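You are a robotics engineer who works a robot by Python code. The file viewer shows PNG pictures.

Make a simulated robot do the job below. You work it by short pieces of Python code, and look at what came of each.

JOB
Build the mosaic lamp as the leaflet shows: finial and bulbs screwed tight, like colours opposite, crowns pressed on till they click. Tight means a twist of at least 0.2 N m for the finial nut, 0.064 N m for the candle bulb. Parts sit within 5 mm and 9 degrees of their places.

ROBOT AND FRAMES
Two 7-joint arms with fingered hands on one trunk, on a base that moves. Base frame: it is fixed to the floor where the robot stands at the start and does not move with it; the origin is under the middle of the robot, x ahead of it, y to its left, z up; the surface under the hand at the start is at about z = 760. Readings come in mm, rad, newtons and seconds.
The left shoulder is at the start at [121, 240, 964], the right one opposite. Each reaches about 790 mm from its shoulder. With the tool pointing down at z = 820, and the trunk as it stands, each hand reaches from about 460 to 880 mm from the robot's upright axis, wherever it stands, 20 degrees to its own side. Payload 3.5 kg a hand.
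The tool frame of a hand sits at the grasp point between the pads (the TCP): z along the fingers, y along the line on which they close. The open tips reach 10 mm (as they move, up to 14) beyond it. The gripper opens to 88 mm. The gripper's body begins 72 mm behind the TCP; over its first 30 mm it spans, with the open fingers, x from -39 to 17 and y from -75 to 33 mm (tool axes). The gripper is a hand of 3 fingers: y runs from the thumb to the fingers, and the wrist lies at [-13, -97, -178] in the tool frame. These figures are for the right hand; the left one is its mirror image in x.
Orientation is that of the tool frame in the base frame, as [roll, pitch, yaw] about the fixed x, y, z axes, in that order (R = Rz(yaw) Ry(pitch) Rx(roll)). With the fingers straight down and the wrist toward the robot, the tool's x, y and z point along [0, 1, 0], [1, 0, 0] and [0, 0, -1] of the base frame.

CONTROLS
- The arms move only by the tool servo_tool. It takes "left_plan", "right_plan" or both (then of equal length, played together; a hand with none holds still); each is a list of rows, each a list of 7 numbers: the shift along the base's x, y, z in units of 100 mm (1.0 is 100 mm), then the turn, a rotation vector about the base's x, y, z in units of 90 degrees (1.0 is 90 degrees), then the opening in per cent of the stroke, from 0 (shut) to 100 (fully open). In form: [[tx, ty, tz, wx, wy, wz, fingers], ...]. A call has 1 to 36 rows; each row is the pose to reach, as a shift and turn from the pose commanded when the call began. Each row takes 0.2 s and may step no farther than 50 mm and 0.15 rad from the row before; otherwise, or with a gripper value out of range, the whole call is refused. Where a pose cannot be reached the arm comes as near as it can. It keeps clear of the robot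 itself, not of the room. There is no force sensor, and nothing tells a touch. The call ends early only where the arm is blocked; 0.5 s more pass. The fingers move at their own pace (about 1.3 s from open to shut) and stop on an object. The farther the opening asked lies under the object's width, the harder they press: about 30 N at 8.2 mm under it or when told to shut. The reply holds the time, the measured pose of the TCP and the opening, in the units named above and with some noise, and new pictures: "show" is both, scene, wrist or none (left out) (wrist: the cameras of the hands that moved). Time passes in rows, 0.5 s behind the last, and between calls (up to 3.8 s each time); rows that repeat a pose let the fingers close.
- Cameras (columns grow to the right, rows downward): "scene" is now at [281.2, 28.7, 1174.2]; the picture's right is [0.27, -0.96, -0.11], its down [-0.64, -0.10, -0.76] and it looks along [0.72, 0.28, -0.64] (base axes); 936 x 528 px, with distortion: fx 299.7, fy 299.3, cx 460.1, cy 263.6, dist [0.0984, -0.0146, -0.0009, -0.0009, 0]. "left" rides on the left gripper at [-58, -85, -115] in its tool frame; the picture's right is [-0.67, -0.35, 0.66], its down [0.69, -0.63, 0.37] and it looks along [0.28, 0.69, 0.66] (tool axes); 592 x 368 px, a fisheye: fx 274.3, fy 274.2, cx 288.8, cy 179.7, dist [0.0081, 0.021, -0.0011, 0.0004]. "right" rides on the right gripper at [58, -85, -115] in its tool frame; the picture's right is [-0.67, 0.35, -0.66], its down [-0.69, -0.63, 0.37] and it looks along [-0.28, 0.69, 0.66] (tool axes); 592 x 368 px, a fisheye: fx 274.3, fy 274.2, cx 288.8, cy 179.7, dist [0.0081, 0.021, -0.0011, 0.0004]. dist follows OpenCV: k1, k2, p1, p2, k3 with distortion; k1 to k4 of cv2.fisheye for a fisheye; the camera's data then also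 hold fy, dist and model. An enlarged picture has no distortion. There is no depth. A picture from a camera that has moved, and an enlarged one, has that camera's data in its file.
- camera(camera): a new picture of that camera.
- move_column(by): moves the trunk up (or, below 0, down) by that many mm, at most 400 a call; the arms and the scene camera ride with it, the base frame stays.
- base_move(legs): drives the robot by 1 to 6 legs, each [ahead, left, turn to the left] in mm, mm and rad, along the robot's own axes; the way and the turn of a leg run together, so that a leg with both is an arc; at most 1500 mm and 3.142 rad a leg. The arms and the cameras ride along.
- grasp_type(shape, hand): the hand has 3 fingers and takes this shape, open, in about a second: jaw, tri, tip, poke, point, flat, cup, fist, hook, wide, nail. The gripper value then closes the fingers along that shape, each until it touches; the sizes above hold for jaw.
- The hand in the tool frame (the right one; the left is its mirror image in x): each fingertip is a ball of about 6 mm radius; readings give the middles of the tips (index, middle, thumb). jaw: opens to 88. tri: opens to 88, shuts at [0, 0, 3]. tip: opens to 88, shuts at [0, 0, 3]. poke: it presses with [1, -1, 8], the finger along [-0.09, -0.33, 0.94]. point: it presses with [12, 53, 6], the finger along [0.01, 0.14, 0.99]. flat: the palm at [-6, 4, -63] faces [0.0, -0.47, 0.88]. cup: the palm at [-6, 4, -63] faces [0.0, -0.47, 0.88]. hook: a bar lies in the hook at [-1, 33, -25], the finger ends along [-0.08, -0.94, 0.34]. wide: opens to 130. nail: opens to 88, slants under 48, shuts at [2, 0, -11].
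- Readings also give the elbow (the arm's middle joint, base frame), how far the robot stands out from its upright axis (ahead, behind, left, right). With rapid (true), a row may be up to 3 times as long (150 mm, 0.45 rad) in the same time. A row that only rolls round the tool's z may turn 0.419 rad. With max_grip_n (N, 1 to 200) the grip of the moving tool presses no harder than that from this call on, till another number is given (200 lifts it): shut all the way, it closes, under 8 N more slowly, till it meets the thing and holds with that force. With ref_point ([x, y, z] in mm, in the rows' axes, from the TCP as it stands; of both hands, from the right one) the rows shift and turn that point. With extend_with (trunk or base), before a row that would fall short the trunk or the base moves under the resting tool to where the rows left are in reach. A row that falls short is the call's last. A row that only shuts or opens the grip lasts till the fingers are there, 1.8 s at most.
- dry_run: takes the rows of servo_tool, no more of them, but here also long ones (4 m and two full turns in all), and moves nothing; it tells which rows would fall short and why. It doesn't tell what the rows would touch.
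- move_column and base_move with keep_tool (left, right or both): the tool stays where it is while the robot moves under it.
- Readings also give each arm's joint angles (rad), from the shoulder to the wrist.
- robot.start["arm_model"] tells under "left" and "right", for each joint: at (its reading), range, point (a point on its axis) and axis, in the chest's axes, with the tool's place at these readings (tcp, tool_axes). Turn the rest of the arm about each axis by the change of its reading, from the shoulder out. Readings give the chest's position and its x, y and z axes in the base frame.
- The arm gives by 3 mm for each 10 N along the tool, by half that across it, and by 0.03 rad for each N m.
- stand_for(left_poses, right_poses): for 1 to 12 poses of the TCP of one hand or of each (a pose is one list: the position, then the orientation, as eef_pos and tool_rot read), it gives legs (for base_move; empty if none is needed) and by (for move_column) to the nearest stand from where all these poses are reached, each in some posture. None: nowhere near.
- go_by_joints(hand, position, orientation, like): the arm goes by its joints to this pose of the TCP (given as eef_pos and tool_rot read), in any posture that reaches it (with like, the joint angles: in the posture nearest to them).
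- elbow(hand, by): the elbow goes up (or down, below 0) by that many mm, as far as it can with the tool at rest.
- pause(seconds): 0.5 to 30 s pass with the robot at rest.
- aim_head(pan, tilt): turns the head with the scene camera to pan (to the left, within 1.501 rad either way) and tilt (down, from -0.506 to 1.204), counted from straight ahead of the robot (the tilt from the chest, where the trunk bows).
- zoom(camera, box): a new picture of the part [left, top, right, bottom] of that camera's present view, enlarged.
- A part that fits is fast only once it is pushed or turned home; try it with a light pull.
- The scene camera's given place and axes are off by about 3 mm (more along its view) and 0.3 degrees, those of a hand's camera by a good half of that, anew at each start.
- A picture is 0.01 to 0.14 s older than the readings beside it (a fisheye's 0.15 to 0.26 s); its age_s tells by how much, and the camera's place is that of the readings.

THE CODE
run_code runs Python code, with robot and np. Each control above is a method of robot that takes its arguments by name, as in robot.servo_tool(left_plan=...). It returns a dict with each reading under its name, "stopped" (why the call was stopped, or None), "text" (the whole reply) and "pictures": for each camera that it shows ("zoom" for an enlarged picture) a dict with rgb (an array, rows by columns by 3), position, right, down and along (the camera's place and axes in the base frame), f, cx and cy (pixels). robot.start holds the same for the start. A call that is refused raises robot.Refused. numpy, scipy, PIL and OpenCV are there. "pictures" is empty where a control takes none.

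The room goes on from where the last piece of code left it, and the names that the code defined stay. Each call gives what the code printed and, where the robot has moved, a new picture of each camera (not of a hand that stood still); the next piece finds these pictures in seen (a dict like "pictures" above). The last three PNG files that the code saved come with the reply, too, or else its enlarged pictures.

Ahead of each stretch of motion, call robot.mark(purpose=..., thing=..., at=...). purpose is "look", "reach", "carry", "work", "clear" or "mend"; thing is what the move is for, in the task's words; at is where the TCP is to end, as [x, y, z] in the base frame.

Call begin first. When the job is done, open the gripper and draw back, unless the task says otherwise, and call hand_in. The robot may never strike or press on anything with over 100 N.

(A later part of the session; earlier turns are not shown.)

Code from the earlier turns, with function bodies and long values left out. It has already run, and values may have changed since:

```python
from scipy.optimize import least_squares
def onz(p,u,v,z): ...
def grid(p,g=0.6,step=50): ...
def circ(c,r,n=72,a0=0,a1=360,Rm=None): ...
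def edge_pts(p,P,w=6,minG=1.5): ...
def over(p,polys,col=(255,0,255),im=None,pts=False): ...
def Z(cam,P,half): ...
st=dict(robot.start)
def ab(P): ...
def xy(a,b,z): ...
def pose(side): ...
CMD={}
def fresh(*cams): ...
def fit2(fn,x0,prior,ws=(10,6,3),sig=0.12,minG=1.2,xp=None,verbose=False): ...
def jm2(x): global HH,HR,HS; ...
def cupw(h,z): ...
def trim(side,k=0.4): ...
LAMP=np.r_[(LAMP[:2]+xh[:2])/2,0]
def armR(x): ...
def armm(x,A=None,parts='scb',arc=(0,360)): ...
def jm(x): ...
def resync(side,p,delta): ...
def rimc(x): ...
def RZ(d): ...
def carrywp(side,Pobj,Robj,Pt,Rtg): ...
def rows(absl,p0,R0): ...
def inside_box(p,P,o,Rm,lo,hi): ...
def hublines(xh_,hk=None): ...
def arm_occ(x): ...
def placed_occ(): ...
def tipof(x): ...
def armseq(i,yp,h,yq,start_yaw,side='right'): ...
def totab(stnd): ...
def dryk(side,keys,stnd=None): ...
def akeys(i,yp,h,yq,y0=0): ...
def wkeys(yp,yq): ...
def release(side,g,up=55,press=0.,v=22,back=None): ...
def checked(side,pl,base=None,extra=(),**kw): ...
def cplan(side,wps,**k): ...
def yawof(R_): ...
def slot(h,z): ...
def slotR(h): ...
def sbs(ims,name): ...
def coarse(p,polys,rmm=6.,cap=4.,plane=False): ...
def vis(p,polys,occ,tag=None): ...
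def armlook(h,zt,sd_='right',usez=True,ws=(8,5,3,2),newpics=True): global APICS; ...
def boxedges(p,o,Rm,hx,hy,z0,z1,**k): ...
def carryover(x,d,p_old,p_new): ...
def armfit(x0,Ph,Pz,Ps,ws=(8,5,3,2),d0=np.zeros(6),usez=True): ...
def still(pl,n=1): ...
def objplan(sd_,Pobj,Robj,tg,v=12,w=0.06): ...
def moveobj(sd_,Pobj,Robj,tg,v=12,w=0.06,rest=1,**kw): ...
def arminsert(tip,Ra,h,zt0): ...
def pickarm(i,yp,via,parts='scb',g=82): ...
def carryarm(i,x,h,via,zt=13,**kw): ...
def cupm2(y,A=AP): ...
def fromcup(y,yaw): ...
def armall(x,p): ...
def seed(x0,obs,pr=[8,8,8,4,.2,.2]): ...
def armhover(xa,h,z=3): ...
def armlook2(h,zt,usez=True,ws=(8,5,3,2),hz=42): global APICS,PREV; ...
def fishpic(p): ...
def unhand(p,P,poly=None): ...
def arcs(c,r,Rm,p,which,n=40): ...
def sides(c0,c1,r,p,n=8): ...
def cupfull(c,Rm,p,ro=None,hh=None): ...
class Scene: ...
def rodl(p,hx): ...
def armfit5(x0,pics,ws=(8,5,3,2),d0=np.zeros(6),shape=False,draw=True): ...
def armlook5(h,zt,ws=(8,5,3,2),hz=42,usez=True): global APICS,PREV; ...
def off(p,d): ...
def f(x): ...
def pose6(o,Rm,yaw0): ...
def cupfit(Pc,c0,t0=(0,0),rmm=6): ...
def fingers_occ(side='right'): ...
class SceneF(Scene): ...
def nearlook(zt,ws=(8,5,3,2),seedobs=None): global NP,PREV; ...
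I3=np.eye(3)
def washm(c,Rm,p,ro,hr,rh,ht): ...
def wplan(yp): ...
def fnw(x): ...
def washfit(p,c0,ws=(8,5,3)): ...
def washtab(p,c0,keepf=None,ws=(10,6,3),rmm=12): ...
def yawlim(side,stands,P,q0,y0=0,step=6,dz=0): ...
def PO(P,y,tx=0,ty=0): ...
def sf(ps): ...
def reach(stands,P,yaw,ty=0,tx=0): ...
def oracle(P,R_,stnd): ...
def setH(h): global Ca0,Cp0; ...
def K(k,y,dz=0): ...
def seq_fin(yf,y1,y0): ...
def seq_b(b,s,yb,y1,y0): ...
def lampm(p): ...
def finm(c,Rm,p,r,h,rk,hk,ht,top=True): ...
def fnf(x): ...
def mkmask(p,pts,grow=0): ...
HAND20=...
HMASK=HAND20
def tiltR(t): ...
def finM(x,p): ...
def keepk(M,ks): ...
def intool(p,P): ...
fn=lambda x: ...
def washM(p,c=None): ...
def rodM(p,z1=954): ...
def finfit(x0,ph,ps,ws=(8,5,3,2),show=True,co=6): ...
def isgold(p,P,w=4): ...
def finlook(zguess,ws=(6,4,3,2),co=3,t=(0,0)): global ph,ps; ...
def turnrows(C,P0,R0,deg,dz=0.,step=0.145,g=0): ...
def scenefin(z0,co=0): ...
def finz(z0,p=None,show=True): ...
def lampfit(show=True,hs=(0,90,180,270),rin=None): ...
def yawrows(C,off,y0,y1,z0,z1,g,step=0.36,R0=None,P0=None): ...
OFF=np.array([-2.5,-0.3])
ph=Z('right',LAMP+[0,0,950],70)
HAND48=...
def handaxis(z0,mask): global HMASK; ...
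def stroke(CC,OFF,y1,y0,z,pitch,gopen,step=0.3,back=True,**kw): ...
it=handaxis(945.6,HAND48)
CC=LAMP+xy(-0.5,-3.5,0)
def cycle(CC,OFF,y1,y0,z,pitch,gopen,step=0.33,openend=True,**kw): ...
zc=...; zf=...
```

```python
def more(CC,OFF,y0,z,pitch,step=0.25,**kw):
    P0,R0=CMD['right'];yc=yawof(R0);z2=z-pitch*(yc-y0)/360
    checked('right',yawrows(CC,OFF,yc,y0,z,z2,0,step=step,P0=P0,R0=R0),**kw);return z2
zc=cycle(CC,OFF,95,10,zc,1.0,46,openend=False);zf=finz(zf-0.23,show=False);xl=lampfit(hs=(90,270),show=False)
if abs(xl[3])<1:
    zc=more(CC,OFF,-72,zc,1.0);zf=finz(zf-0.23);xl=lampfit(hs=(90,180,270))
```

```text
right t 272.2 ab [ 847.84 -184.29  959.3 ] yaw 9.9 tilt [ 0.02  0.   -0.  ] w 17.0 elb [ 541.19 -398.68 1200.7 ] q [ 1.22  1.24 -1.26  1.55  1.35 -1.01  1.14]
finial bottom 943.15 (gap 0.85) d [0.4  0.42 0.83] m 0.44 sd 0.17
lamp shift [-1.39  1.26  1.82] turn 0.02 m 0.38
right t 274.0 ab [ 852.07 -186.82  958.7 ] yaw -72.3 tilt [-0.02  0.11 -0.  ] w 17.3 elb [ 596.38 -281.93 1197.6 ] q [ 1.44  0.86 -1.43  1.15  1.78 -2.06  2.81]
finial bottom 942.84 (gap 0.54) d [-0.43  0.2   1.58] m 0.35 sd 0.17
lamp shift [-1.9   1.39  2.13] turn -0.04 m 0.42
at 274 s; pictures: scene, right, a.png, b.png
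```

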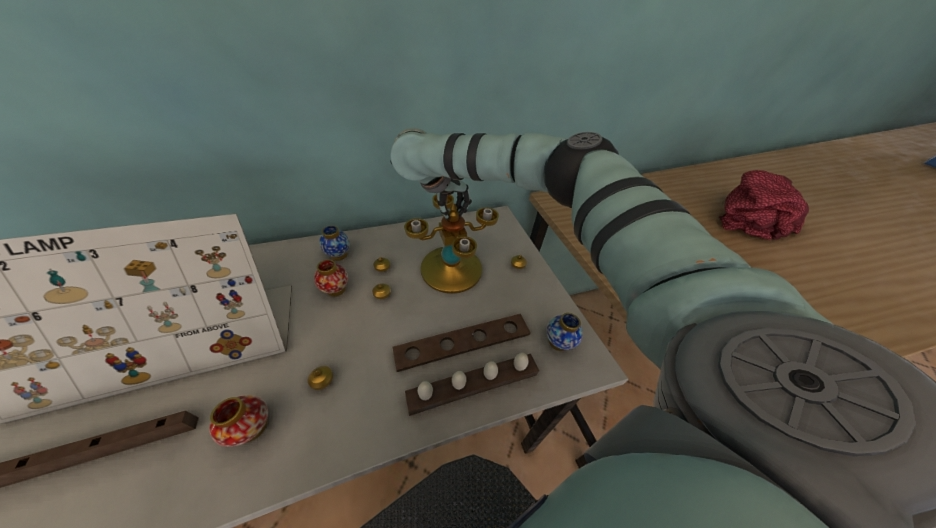

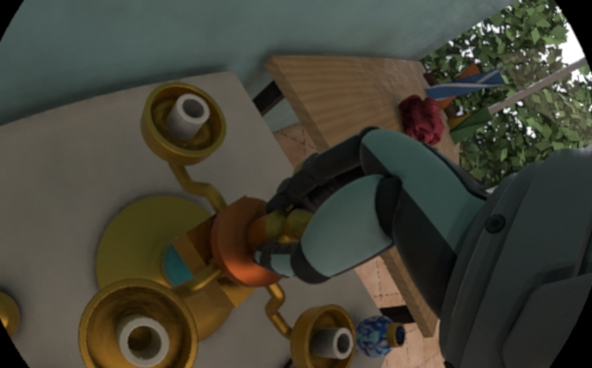

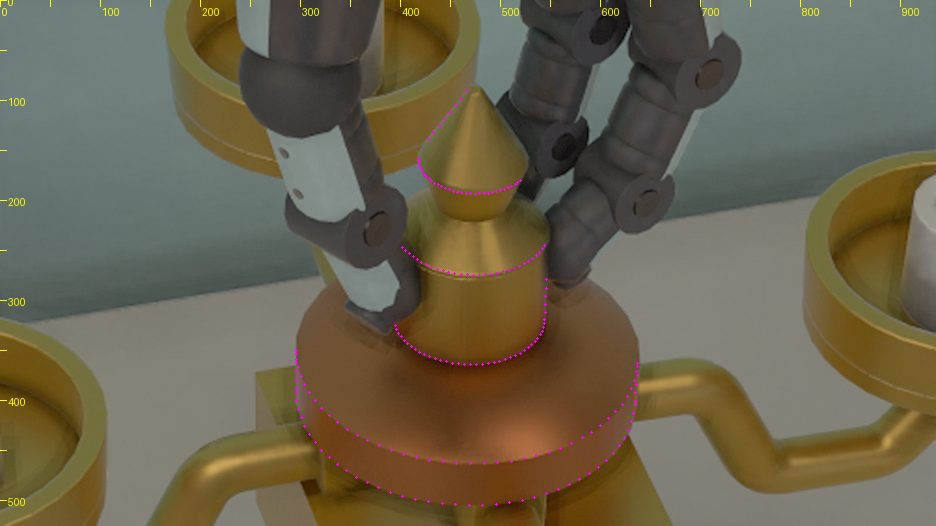

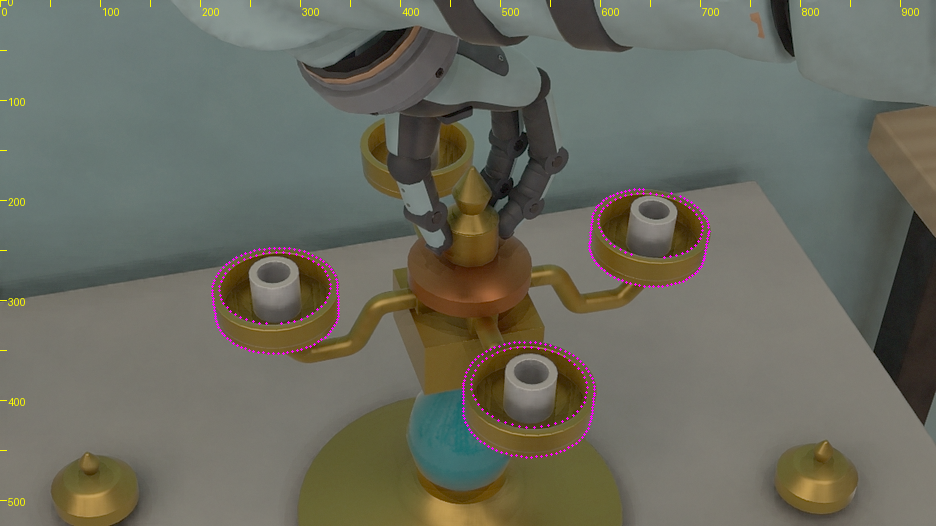

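```python
P0,R0=CMD['right']
pl=[(P0,R0,46)]+yawrows(CC,OFF,-72,95,zc,zc,46,step=0.38);pl+=[(*pl[-1][:2],0)]
checked('right',pl)
def snap(name=None):
    fresh('right');p_,R_=pose('right');p=Z('right',p_+R_@[-3,0,5],32)
    if name: grid(p).save(name)
    return p
S0=snap()
zc=more(CC,OFF,35,zc,1.0);zf=finz(zf-0.17,show=False);xl=lampfit(hs=(90,270),show=False)
S1=snap();sbs([grid(S0),grid(S1)],'a.png')
```

```text
right t 279.4 ab [ 847.46 -190.26  958.6 ] yaw 95.1 tilt [ 0.26 -0.11 -0.  ] w 19.3 elb [ 579.   -319.45 1157.9 ] q [ 1.21  0.9  -0.92  0.67  2.52 -1.75 -0.96]
right t 281.0 ab [ 847.37 -187.57  958.2 ] yaw 34.8 tilt [-0.02 -0.23  0.  ] w 17.9 elb [ 531.4 -404.9 1192.6] q [ 1.16  1.25 -1.18  1.44  1.73 -0.86  0.32]
finial bottom 942.79 (gap 0.49) d [-0.17  0.49  1.26] m 0.44 sd 0.17
lamp shift [-1.7   1.38  2.09] turn 0.02 m 0.40
at 281 s; pictures: scene, right, a.png
```

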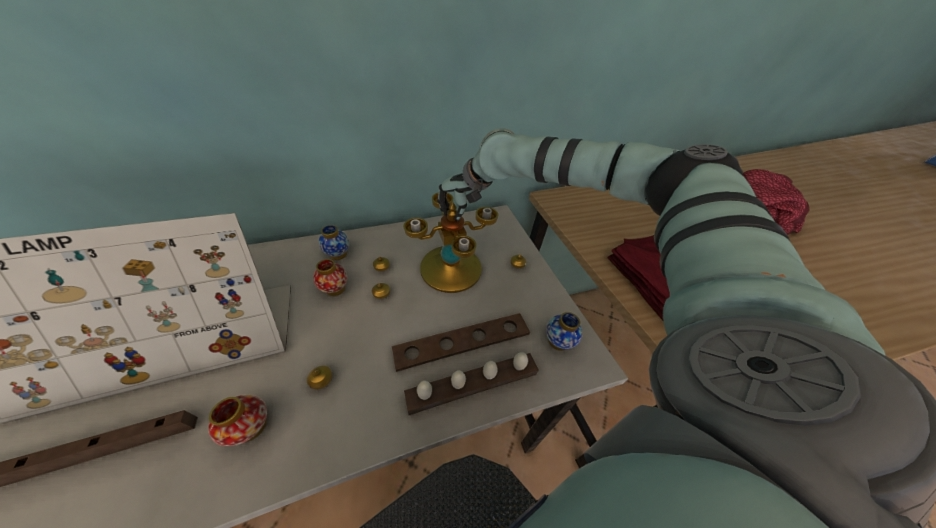

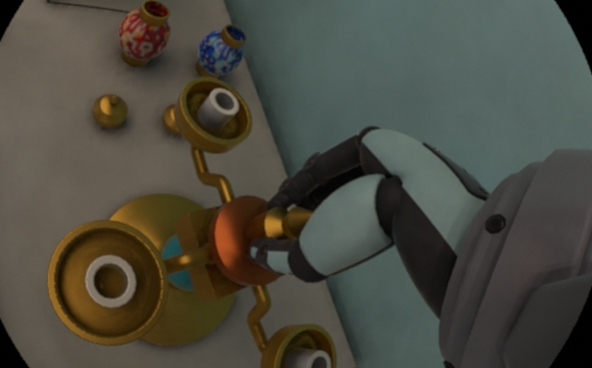

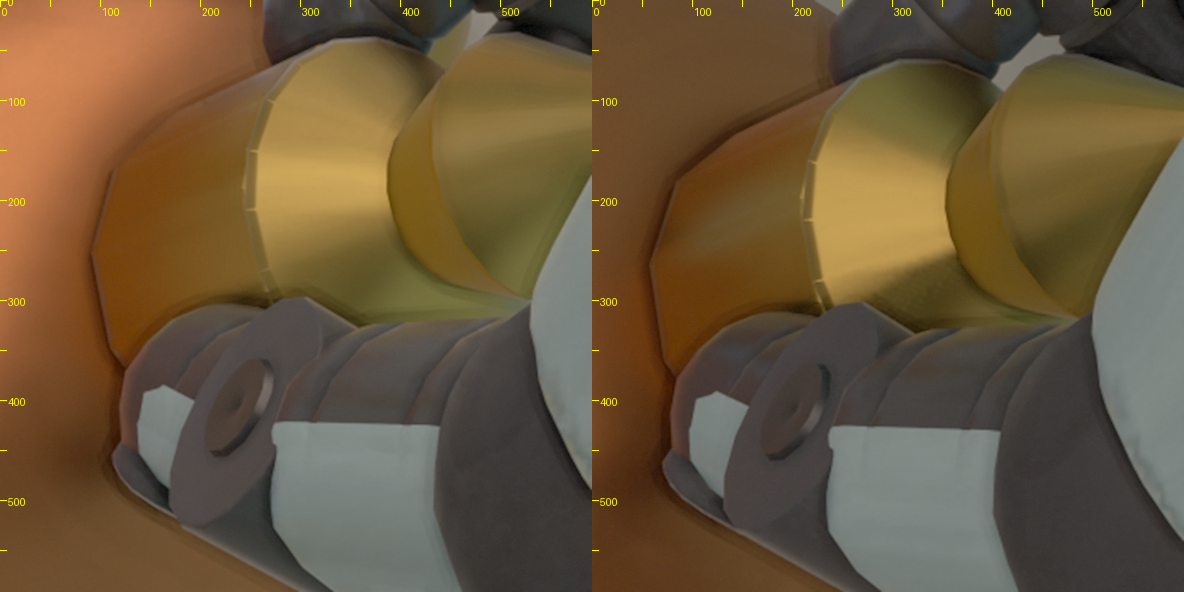

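```python
def snap(box=(238,200,308,270)):
    r=robot.zoom(camera='right',box=list(box));return r['pictures']['zoom']
S1=snap()
zc=more(CC,OFF,-10,zc,1.0);zf=finz(zf-0.1,show=False);xl=lampfit(hs=(90,270),show=False)
S2=snap();sbs([grid(S1),grid(S2)],'a.png');print(st['right_fingertips'])
```

```text
right t 282.5 ab [ 849.4  -185.07  958.1 ] yaw -10.2 tilt [-0.02 -0.23  0.  ] w 18.5 elb [ 551.42 -383.21 1200.8 ] q [ 1.26  1.19 -1.29  1.57  1.29 -1.3   1.66]
finial bottom 942.34 (gap 0.04) d [0.35 0.17 0.94] m 0.40 sd 0.21
lamp shift [-1.69  1.21  2.02] turn 0.01 m 0.41
[[5.4, 13.1, 3.3], [-9.3, 15.9, 2.7], [-0.1, -15.8, 1.6]]
at 282 s; pictures: scene, right, a.png
```

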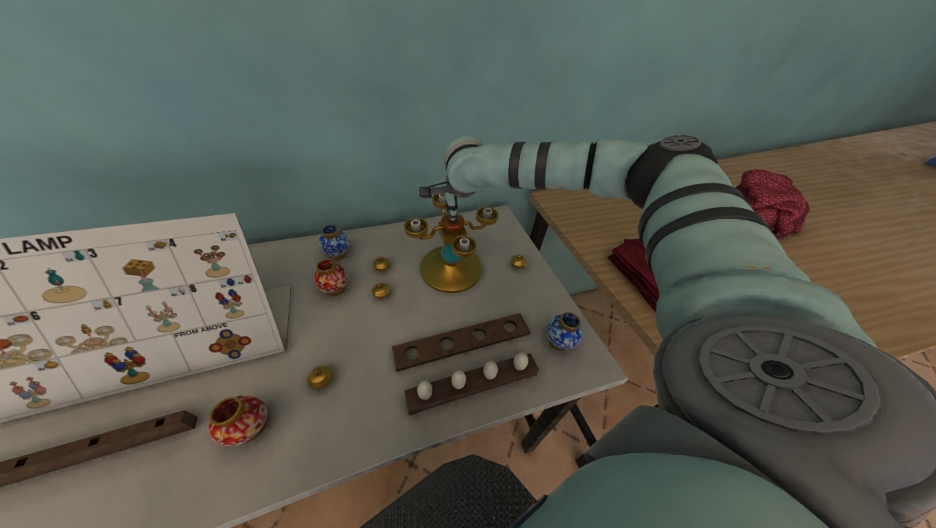

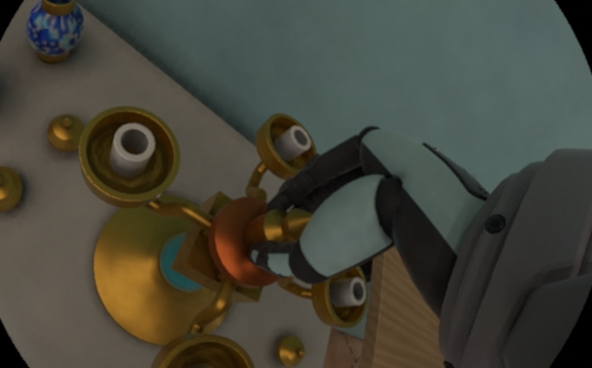

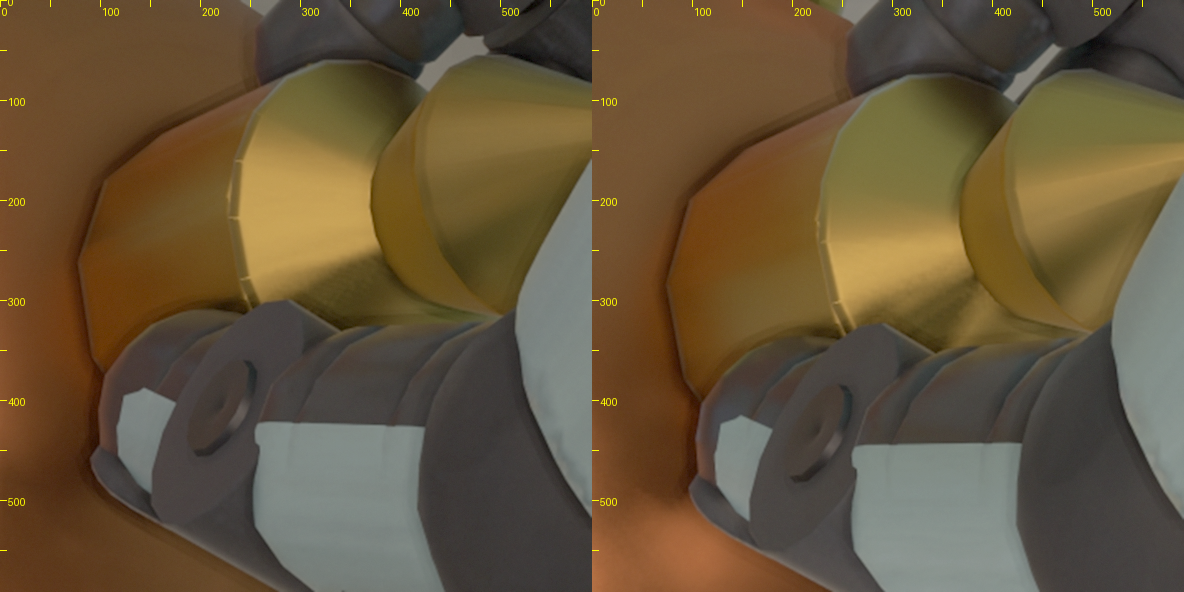

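```python
zc=more(CC,OFF,-42,zc,0.5);zf=finz(942.5,show=False);xl=lampfit(hs=(90,270),show=False)
S3=snap();sbs([grid(S2),grid(S3)],'a.png');print(st['right_fingertips'])
```

```text
right t 283.8 ab [ 850.29 -186.51  957.6 ] yaw -42.3 tilt [ 0.21 -0.11 -0.  ] w 18.1 elb [ 574.32 -337.97 1196.2 ] q [ 1.35  1.03 -1.34  1.44  1.48 -1.76  2.31]
finial bottom 942.61 (gap 0.31) d [0.1  0.15 1.13] m 0.38 sd 0.17
lamp shift [-2.47  1.65  2.36] turn -0.11 m 0.43
[[5.0, 13.5, 3.1], [-9.3, 15.9, 2.7], [-0.6, -16.0, 2.3]]
at 284 s; pictures: scene, right, a.png
```

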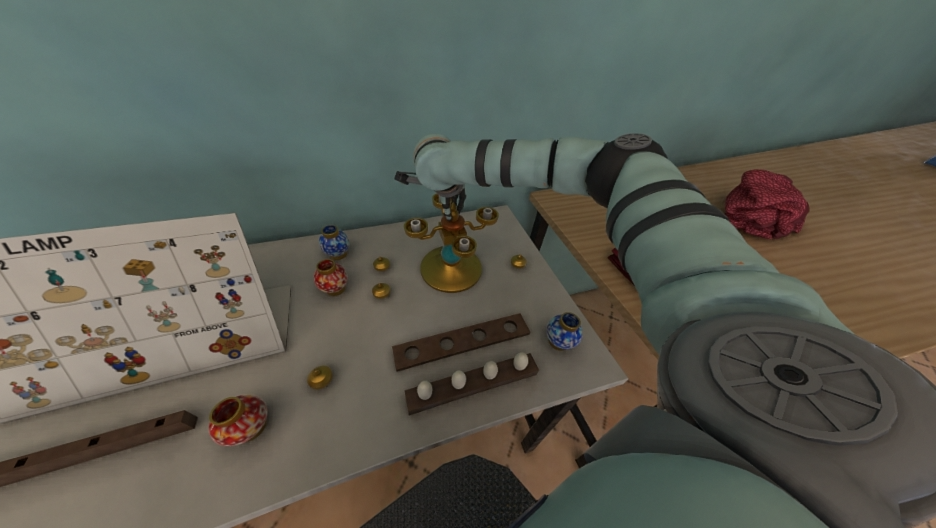

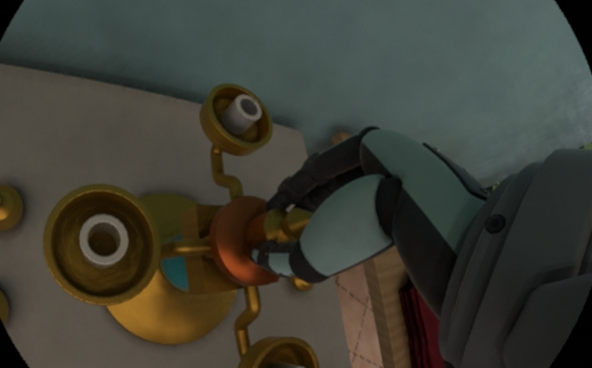

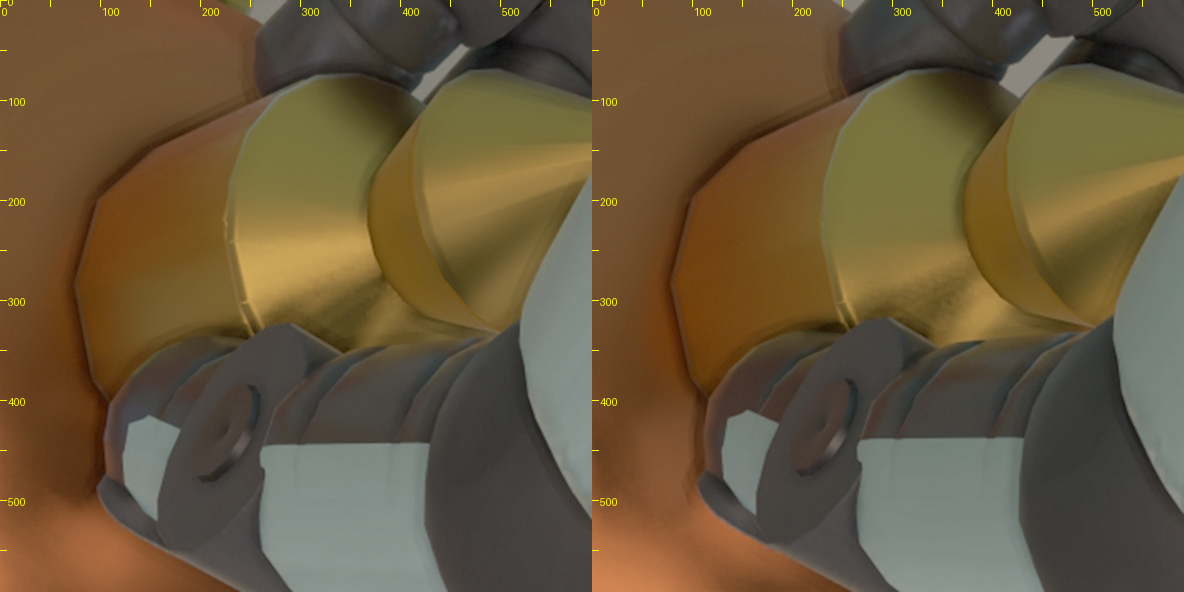

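```python
zc=more(CC,OFF,-75,zc,0.5);zf=finz(942.5,show=False);xl=lampfit(hs=(90,180,270),show=False)
S4=snap();sbs([grid(S3),grid(S4)],'a.png');print(st['right_fingertips'])
```

```text
right t 285.6 ab [ 851.45 -187.71  960.3 ] yaw -74.9 tilt [ 0.09 -0.29 -0.  ] w 16.8 elb [ 595.94 -277.31 1196.7 ] q [ 1.45  0.84 -1.44  1.11  1.82 -2.09  2.84]
finial bottom 942.48 (gap 0.18) d [-0.16  0.14  1.31] m 0.47 sd 0.17
lamp shift [-2.69  1.5   2.57] turn -0.14 m 0.39
[[5.6, 14.0, 3.2], [-8.5, 15.4, 4.5], [-1.6, -17.0, 3.1]]
at 286 s; pictures: scene, right, a.png
```

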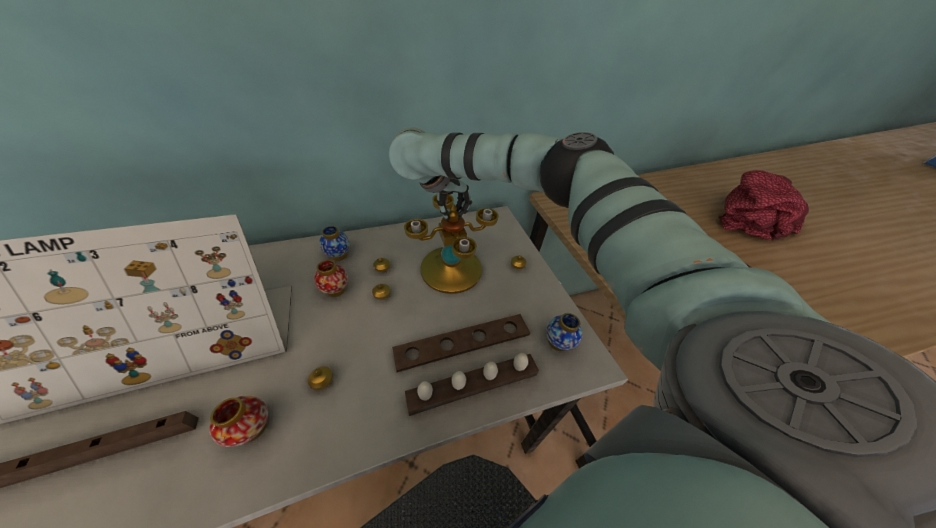

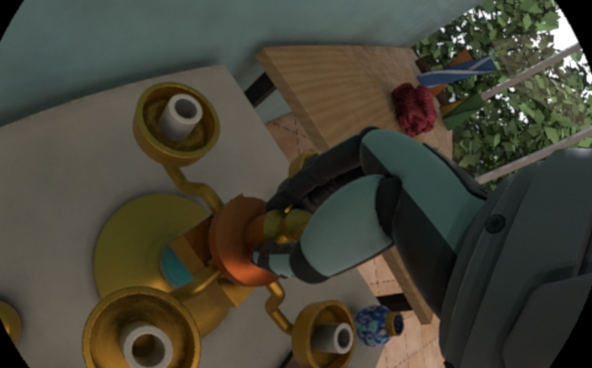

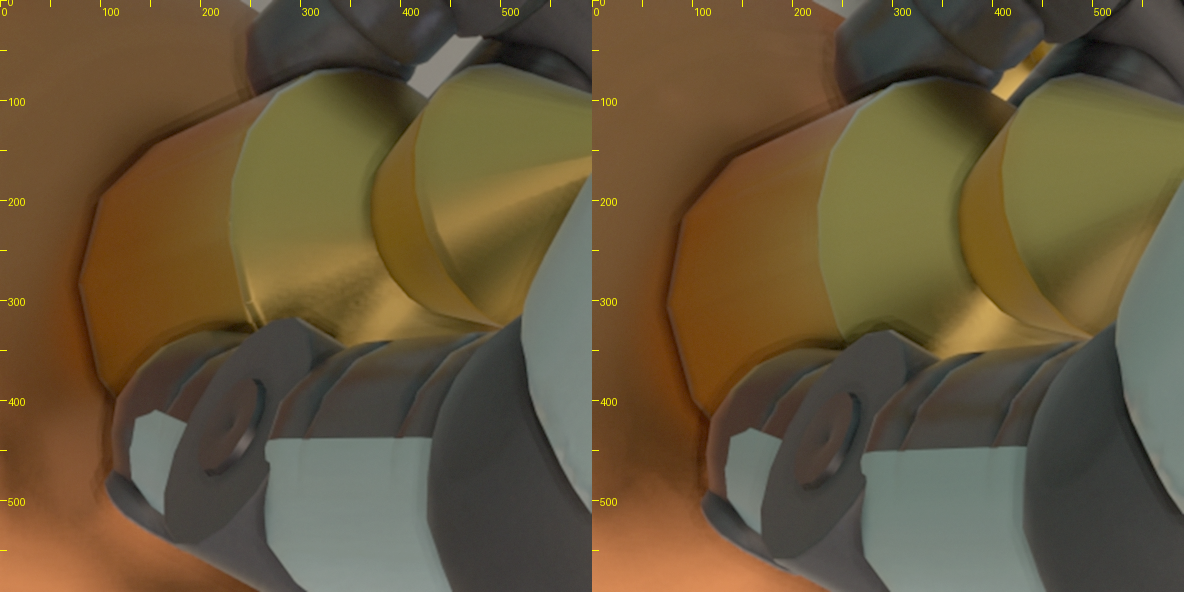

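```python
P0,R0=CMD['right']
pl=[(P0,R0,46)]+yawrows(CC,OFF,-75,75,zc,zc,46,step=0.38);pl+=[(*pl[-1][:2],0)]
checked('right',pl);S0=snap()
zc=more(CC,OFF,38,zc,0.5);zf=finz(942.4,show=False);xl=lampfit(hs=(90,270),show=False)
S1=snap();sbs([grid(S0),grid(S1)],'a.png');print(st['right_fingertips'])
```

```text
right t 290.1 ab [ 845.78 -188.22  959.1 ] yaw 75.1 tilt [-0.21  0.    0.  ] w 16.7 elb [ 558.17 -368.98 1159.1 ] q [ 1.12  1.07 -0.96  1.02  2.37 -1.34 -0.68]
right t 291.4 ab [ 846.65 -186.27  957.4 ] yaw 38.0 tilt [-0.03 -0.23  0.  ] w 16.2 elb [ 535.32 -403.97 1194.6 ] q [ 1.18  1.26 -1.2   1.42  1.8  -0.84  0.22]
finial bottom 942.48 (gap 0.18) d [0.11 0.27 0.94] m 0.46 sd 0.17
lamp shift [-1.41  1.13  1.98] turn -0.17 m 0.35
[[5.9, 12.3, 3.3], [-8.5, 15.4, 4.5], [-0.8, -16.0, 1.8]]
at 291 s; pictures: scene, right, a.png
```

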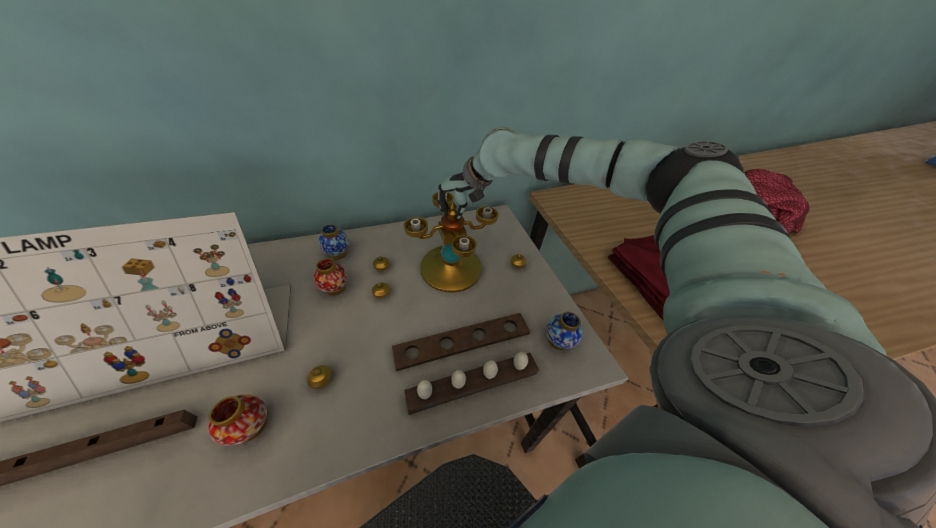

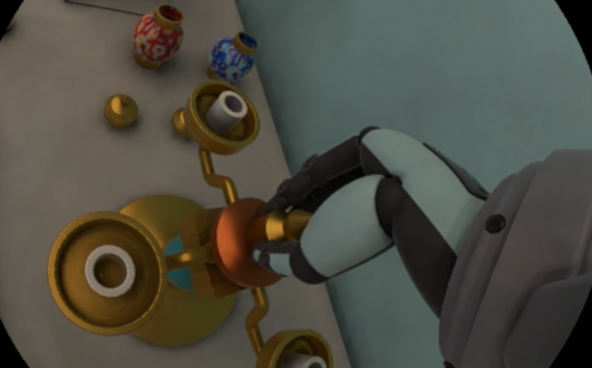

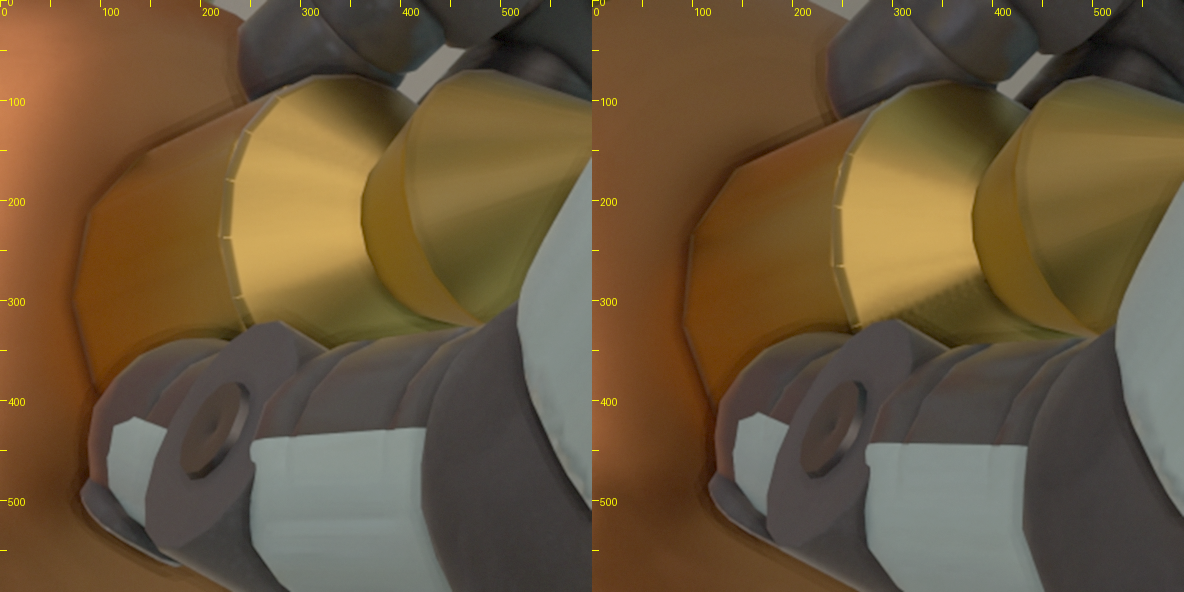

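```python
zc=more(CC,OFF,13,zc,0.3,step=0.15);zf=finz(942.4,show=False);xl=lampfit(hs=(90,270),show=False)
S2=snap();sbs([grid(S1),grid(S2)],'a.png');print(st['right_fingertips'])
```

```text
right t 292.6 ab [ 847.13 -185.97  959.7 ] yaw 13.1 tilt [-0.21  0.11 -0.  ] w 14.7 elb [ 541.26 -403.63 1206.3 ] q [ 1.24  1.26 -1.29  1.55  1.38 -0.96  1.05]
finial bottom 942.43 (gap 0.13) d [-0.09  0.23  1.09] m 0.46 sd 0.17
lamp shift [-1.26  1.05  2.06] turn -0.20 m 0.37
[[5.3, 11.5, 4.3], [-8.5, 15.4, 4.5], [0.4, -14.4, 2.7]]
at 293 s; pictures: scene, right, a.png
```

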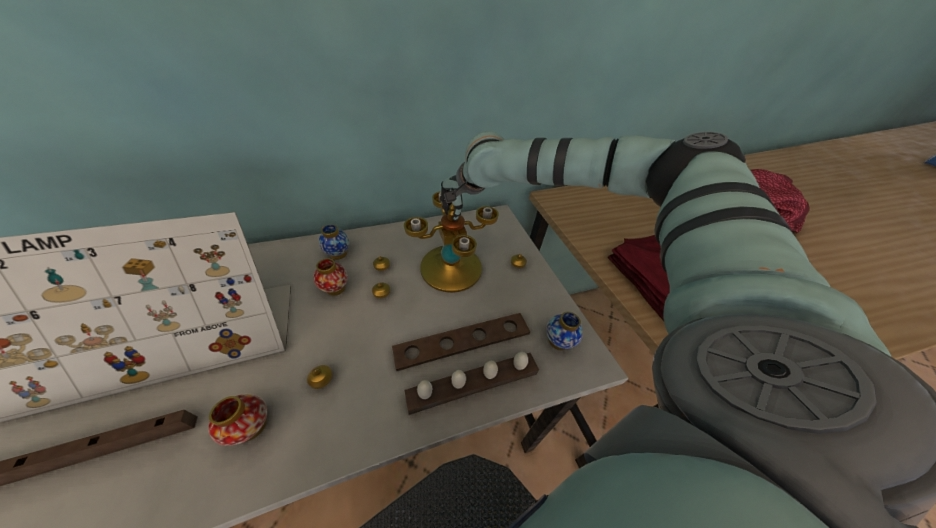

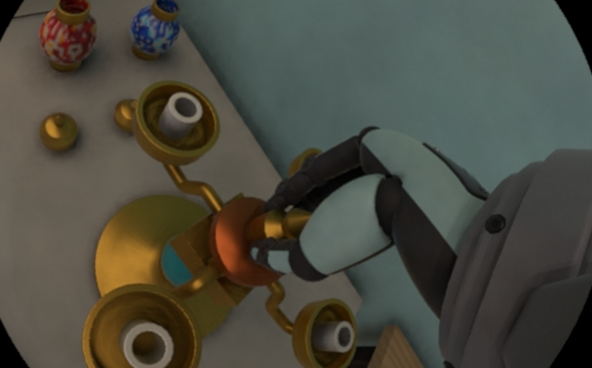

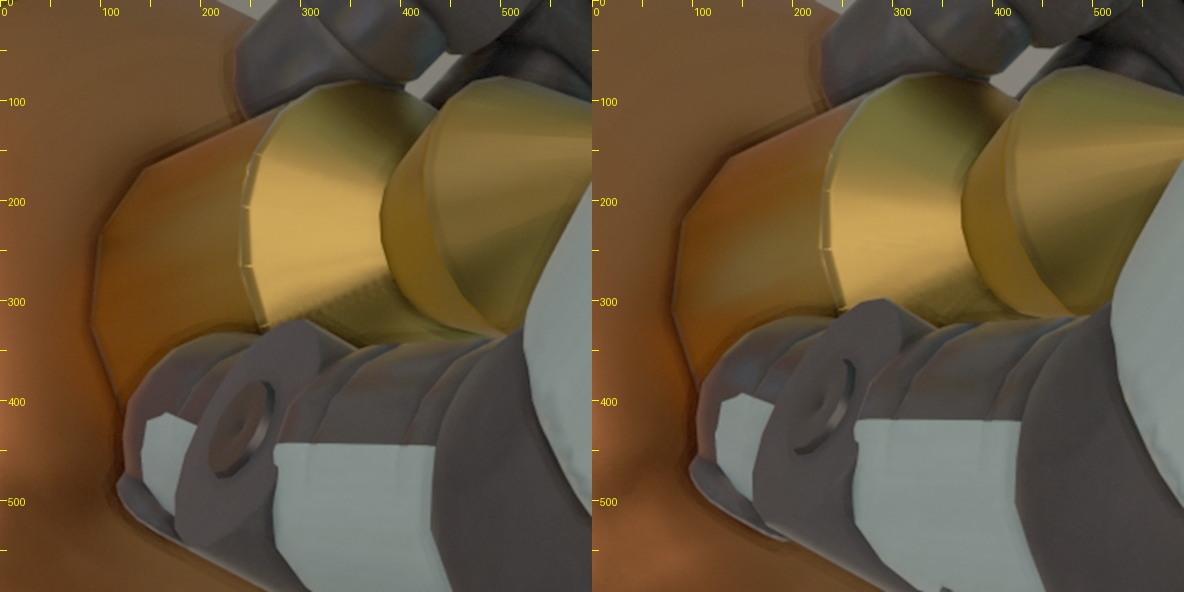

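```python
def polyring(c,Rm,Rv,N,ph0,p,span=(-75,75),n=60):
    v=Rm.T@(p['position']-c);a0=np.degrees(np.arctan2(v[1],v[0]));t=np.radians(a0+np.linspace(*span,n))
    k=(t-np.radians(ph0))%(2*np.pi/N)-np.pi/N;r=Rv*np.cos(np.pi/N)/np.cos(k);return c+np.c_[r*np.cos(t),r*np.sin(t),0*t]@Rm.T
def facet(p=None,show=None):
    "12-gon phase of the finial (deg, table frame) and the hand's yaw seen against the lamp"
    fresh('right');p=Z('right',LAMP+[0,0,946],34);c=LAMP+[0,0,942.4]
    base=lambda x:polyring(c+x[:3],I3,12.9,12,x[3],p)
    x=np.zeros(4);l0=circ(c,12.6,n=60);M0=[polyring(c,I3,12.65,200,0,p)];M0=[l_[unhand(p,l_,HAND20)] for l_ in M0];x[:3]=coarse(p,M0+[l_[unhand(p,l_,HAND20)] for l_ in [arcs(c+[0,0,18.5],12.6,I3,p,'near')]],4)
    l_=polyring(c+x[:3],I3,12.65,200,0,p,span=(-80,80),n=120);k=unhand(p,l_,HAND20)&isgold(p,l_,8);e,n_,ok=edge_pts(p,l_,10,0.4);k&=ok
    P=np.array([onz(p,u,v,c[2]+x[2]) for u,v in e[k]])[:,:2];best=[]
    for ph0 in np.arange(0,30,1.):
        def res(y):
            d=P-(c[:2]+x[:2]+y[:2]);t=np.arctan2(d[:,1],d[:,0]);kk=(t-np.radians(y[2]))%(np.pi/6)-np.pi/12
            return np.r_[np.hypot(*d.T)-y[3]*np.cos(np.pi/12)/np.cos(kk),(y[3]-12.9)*1,y[:2]*.02]
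        s=least_squares(res,[0,0,ph0,12.9],loss='soft_l1',f_scale=.05,max_nfev=15);best.append((s.cost,s.x))
    cs,y=min(best,key=lambda b:b[0]);print('facet phase %.1f'%((y[2]-13.28)%30),'rel. hand %.1f'%((y[2]-13.28-yawof(pose('right')[1]))%30),'cost %.3f'%cs,len(P),'Rv %.2f'%y[3])
    if show: over(p,[polyring(c+x[:3]+[y[0],y[1],0],I3,y[3],12,y[2],p)],pts=True).save(show)
    return (y[2]-13.28)%30
f0=facet()
zc=more(CC,OFF,-7,zc,0.3,step=0.15);f1=facet(show='b.png');zf=finz(942.4,show=False);xl=lampfit(hs=(90,270),show=False)
S3=snap();sbs([grid(S2),grid(S3)],'a.png');print(st['right_fingertips'])
```

```text
Traceback (most recent call last):
  File "code179", line 19, in <module>
    f0=facet()
  File "code179", line 8, in facet
    x=np.zeros(4);l0=circ(c,12.6,n=60);M0=[polyring(c,I3,12.65,200,0,p)];M0=[l_[unhand(p,l_,HAND20)] for l_ in M0];x[:3]=coarse(p,M0+[l_[unhand(p,l_,HAND20)] for l_ in [arcs(c+[0,0,18.5],12.6,I3,p,'near')]],4)
                                                                                ~~~~~~^^^^^^^^^^^^^
  File "code106", line 7, in unhand
    poly=HMASK if poly is None else poly;uv=proj(fishpic(p),P)
                                                 ~~~~~~~^^^
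  File "code106", line 5, in fishpic
    q=dict(S0[p['cam']]);q.pop('rgb');q.update({k:p[k] for k in('position','right','down','along')});return q
TypeError: cannot convert dictionary update sequence element #0 to a sequence
at 293 s; pictures: 744_zoom.png
```

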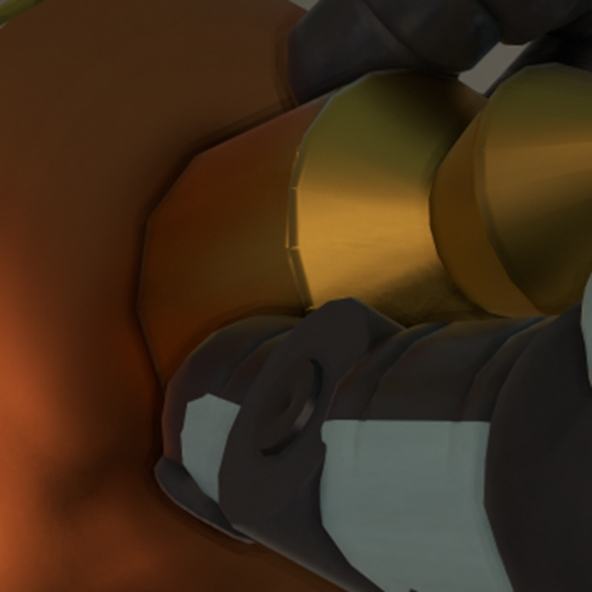

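```python
S0=robot.start['pictures']
import builtins,types
def gl(code):
    s=set(code.co_names)
    for c_ in code.co_consts:
        if isinstance(c_,types.CodeType): s|=gl(c_)
    return s
for nme in ['Rc','Kof','ray','proj','onz','tri','zat','grid','corr','Z','fk','ik','ab','xy','upd','chest','RT','stand','pose','plan','rep','play','leg','fresh','clear','fkb','ikb','drive','RZ','dryk','release','yawof','sbs','fishpic','unhand','cupfull','simq','resync','moveobj','line']:
    f=globals()[nme];print(nme,[n for n in gl(f.__code__) if n in globals() and not callable(globals()[n]) and not isinstance(globals()[n],types.ModuleType)],end='; ')
f0=facet(show='b.png')
```

```text
Rc ['T']; Kof []; ray []; proj []; onz []; tri []; zat ['cur', 'robot']; grid []; corr ['T', 'CAL']; Z ['cur']; fk ['T', 'AM']; ik ['T', 'AM']; ab ['Ea', 'Eb']; xy ['Eb', 'Ea']; upd ['cur', 'st', 'LOG']; chest ['Ca0', 'TH', 'Cp0']; RT ['TH']; stand ['TH', 'st']; pose ['st']; plan ['GR', 'T']; rep ['TH', 'T', 'st']; play ['robot', 'GR', 'CMD']; leg []; fresh ['cur', 'robot']; clear []; fkb ['KM']; ikb ['KM']; drive ['robot', 'CMD', 'st']; RZ []; dryk ['robot']; release ['CMD', 'GR']; yawof ['TH']; sbs []; fishpic ['S0']; unhand ['HMASK']; cupfull ['AP', 'CUP']; simq ['T', 'st']; resync ['MNT', 'CMD']; moveobj ['CMD']; line []; facet phase 22.8 rel. hand 9.7 cost 0.073 69 Rv 13.07
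at 293 s; pictures: b.png
```

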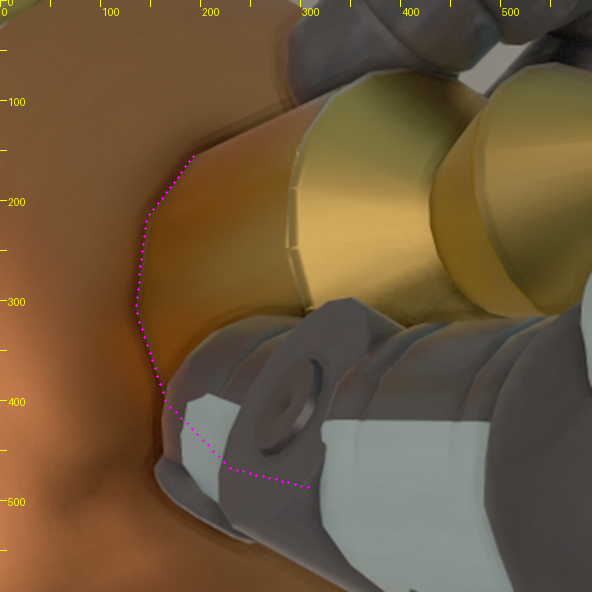

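```python
zc=more(CC,OFF,-9,zc,0.3,step=0.15);f1=facet(show='b.png');zf=finz(942.4,show=False);xl=lampfit(hs=(90,270),show=False)
S3=snap();sbs([grid(S2),grid(S3)],'a.png');print(st['right_fingertips'])
```

```text
right t 293.8 ab [ 848.58 -185.08  959.2 ] yaw -9.0 tilt [-0.26  0.29 -0.  ] w 14.5 elb [ 550.55 -383.83 1203.9 ] q [ 1.28  1.2  -1.32  1.57  1.29 -1.26  1.64]
facet phase 0.2 rel. hand 9.2 cost 0.102 57 Rv 13.07
finial bottom 942.16 (gap -0.14) d [-0.18  0.14  1.1 ] m 0.43 sd 0.19
lamp shift [-0.75  0.88  1.94] turn -0.24 m 0.39
[[6.3, 11.3, 3.5], [-8.5, 15.4, 4.5], [1.1, -15.7, 2.9]]
at 294 s; pictures: scene, right, b.png, a.png
```

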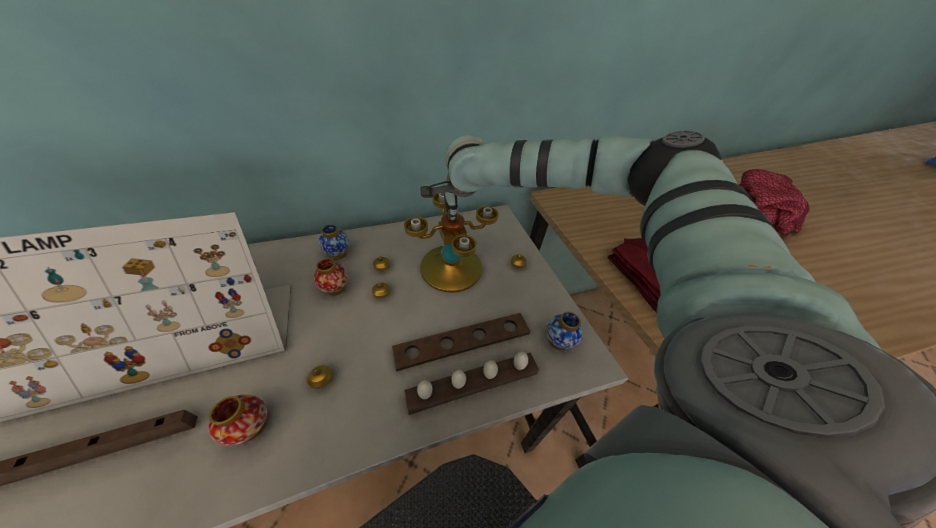

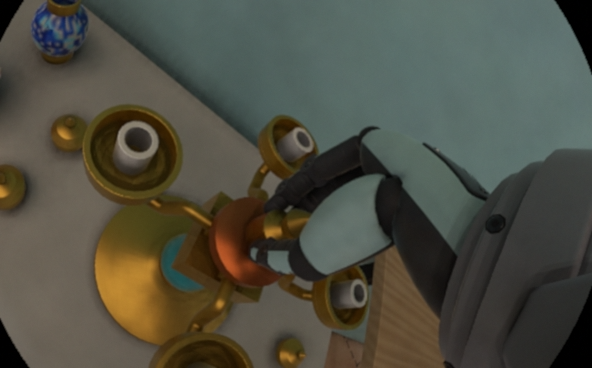

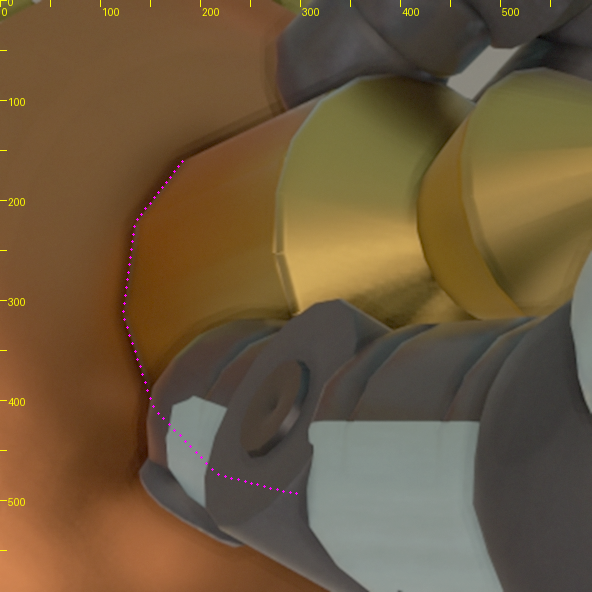

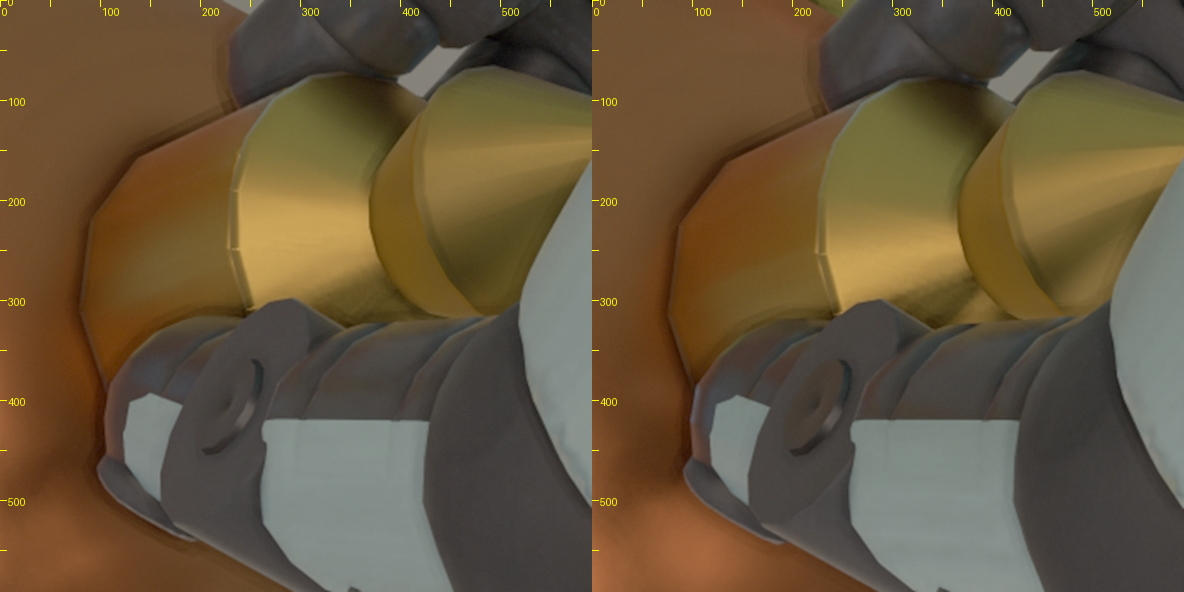

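```python
def relph(f): return (f-yawof(pose('right')[1]))%30
r0=relph(f1)
for y in(-42,-75):
    zc=more(CC,OFF,y,zc,0.3,step=0.18);f1=facet(show='b.png');zf=finz(942.2,show=False);xl=lampfit(hs=(90,270),show=False)
    sl=(relph(f1)-r0+15)%30-15;print('slip',sl)
    if abs(sl)>4 or abs(xl[3])>1: break
S4=snap();sbs([grid(S3),grid(S4)],'a.png');print(st['right_fingertips'])
```

```text
right t 295.1 ab [ 850.5  -185.63  958.9 ] yaw -42.1 tilt [-0.03  0.06 -0.  ] w 14.4 elb [ 574.5  -336.77 1205.7 ] q [ 1.38  1.03 -1.4   1.43  1.48 -1.72  2.31]
facet phase 27.8 rel. hand 9.9 cost 0.159 63 Rv 13.31
finial bottom 942.46 (gap 0.16) d [-0.13  0.16  0.95] m 0.41 sd 0.17
lamp shift [-0.22  0.73  1.87] turn -0.32 m 0.37
slip 0.7058221957072917
right t 296.4 ab [ 852.94 -188.37  959.3 ] yaw -75.0 tilt [0.02 0.06 0.  ] w 16.4 elb [ 596.   -277.02 1201.5 ] q [ 1.46  0.84 -1.48  1.11  1.83 -2.07  2.84]
facet phase 26.7 rel. hand 11.8 cost 0.020 46 Rv 13.09
finial bottom 942.41 (gap 0.11) d [0.01 0.26 0.97] m 0.34 sd 0.17
lamp shift [0.42 0.54 1.68] turn -0.41 m 0.29
slip 2.575641359174007
[[5.2, 10.7, 2.6], [-8.9, 14.2, 2.9], [-0.1, -16.1, 1.5]]
at 296 s; pictures: scene, right, b.png, a.png
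```

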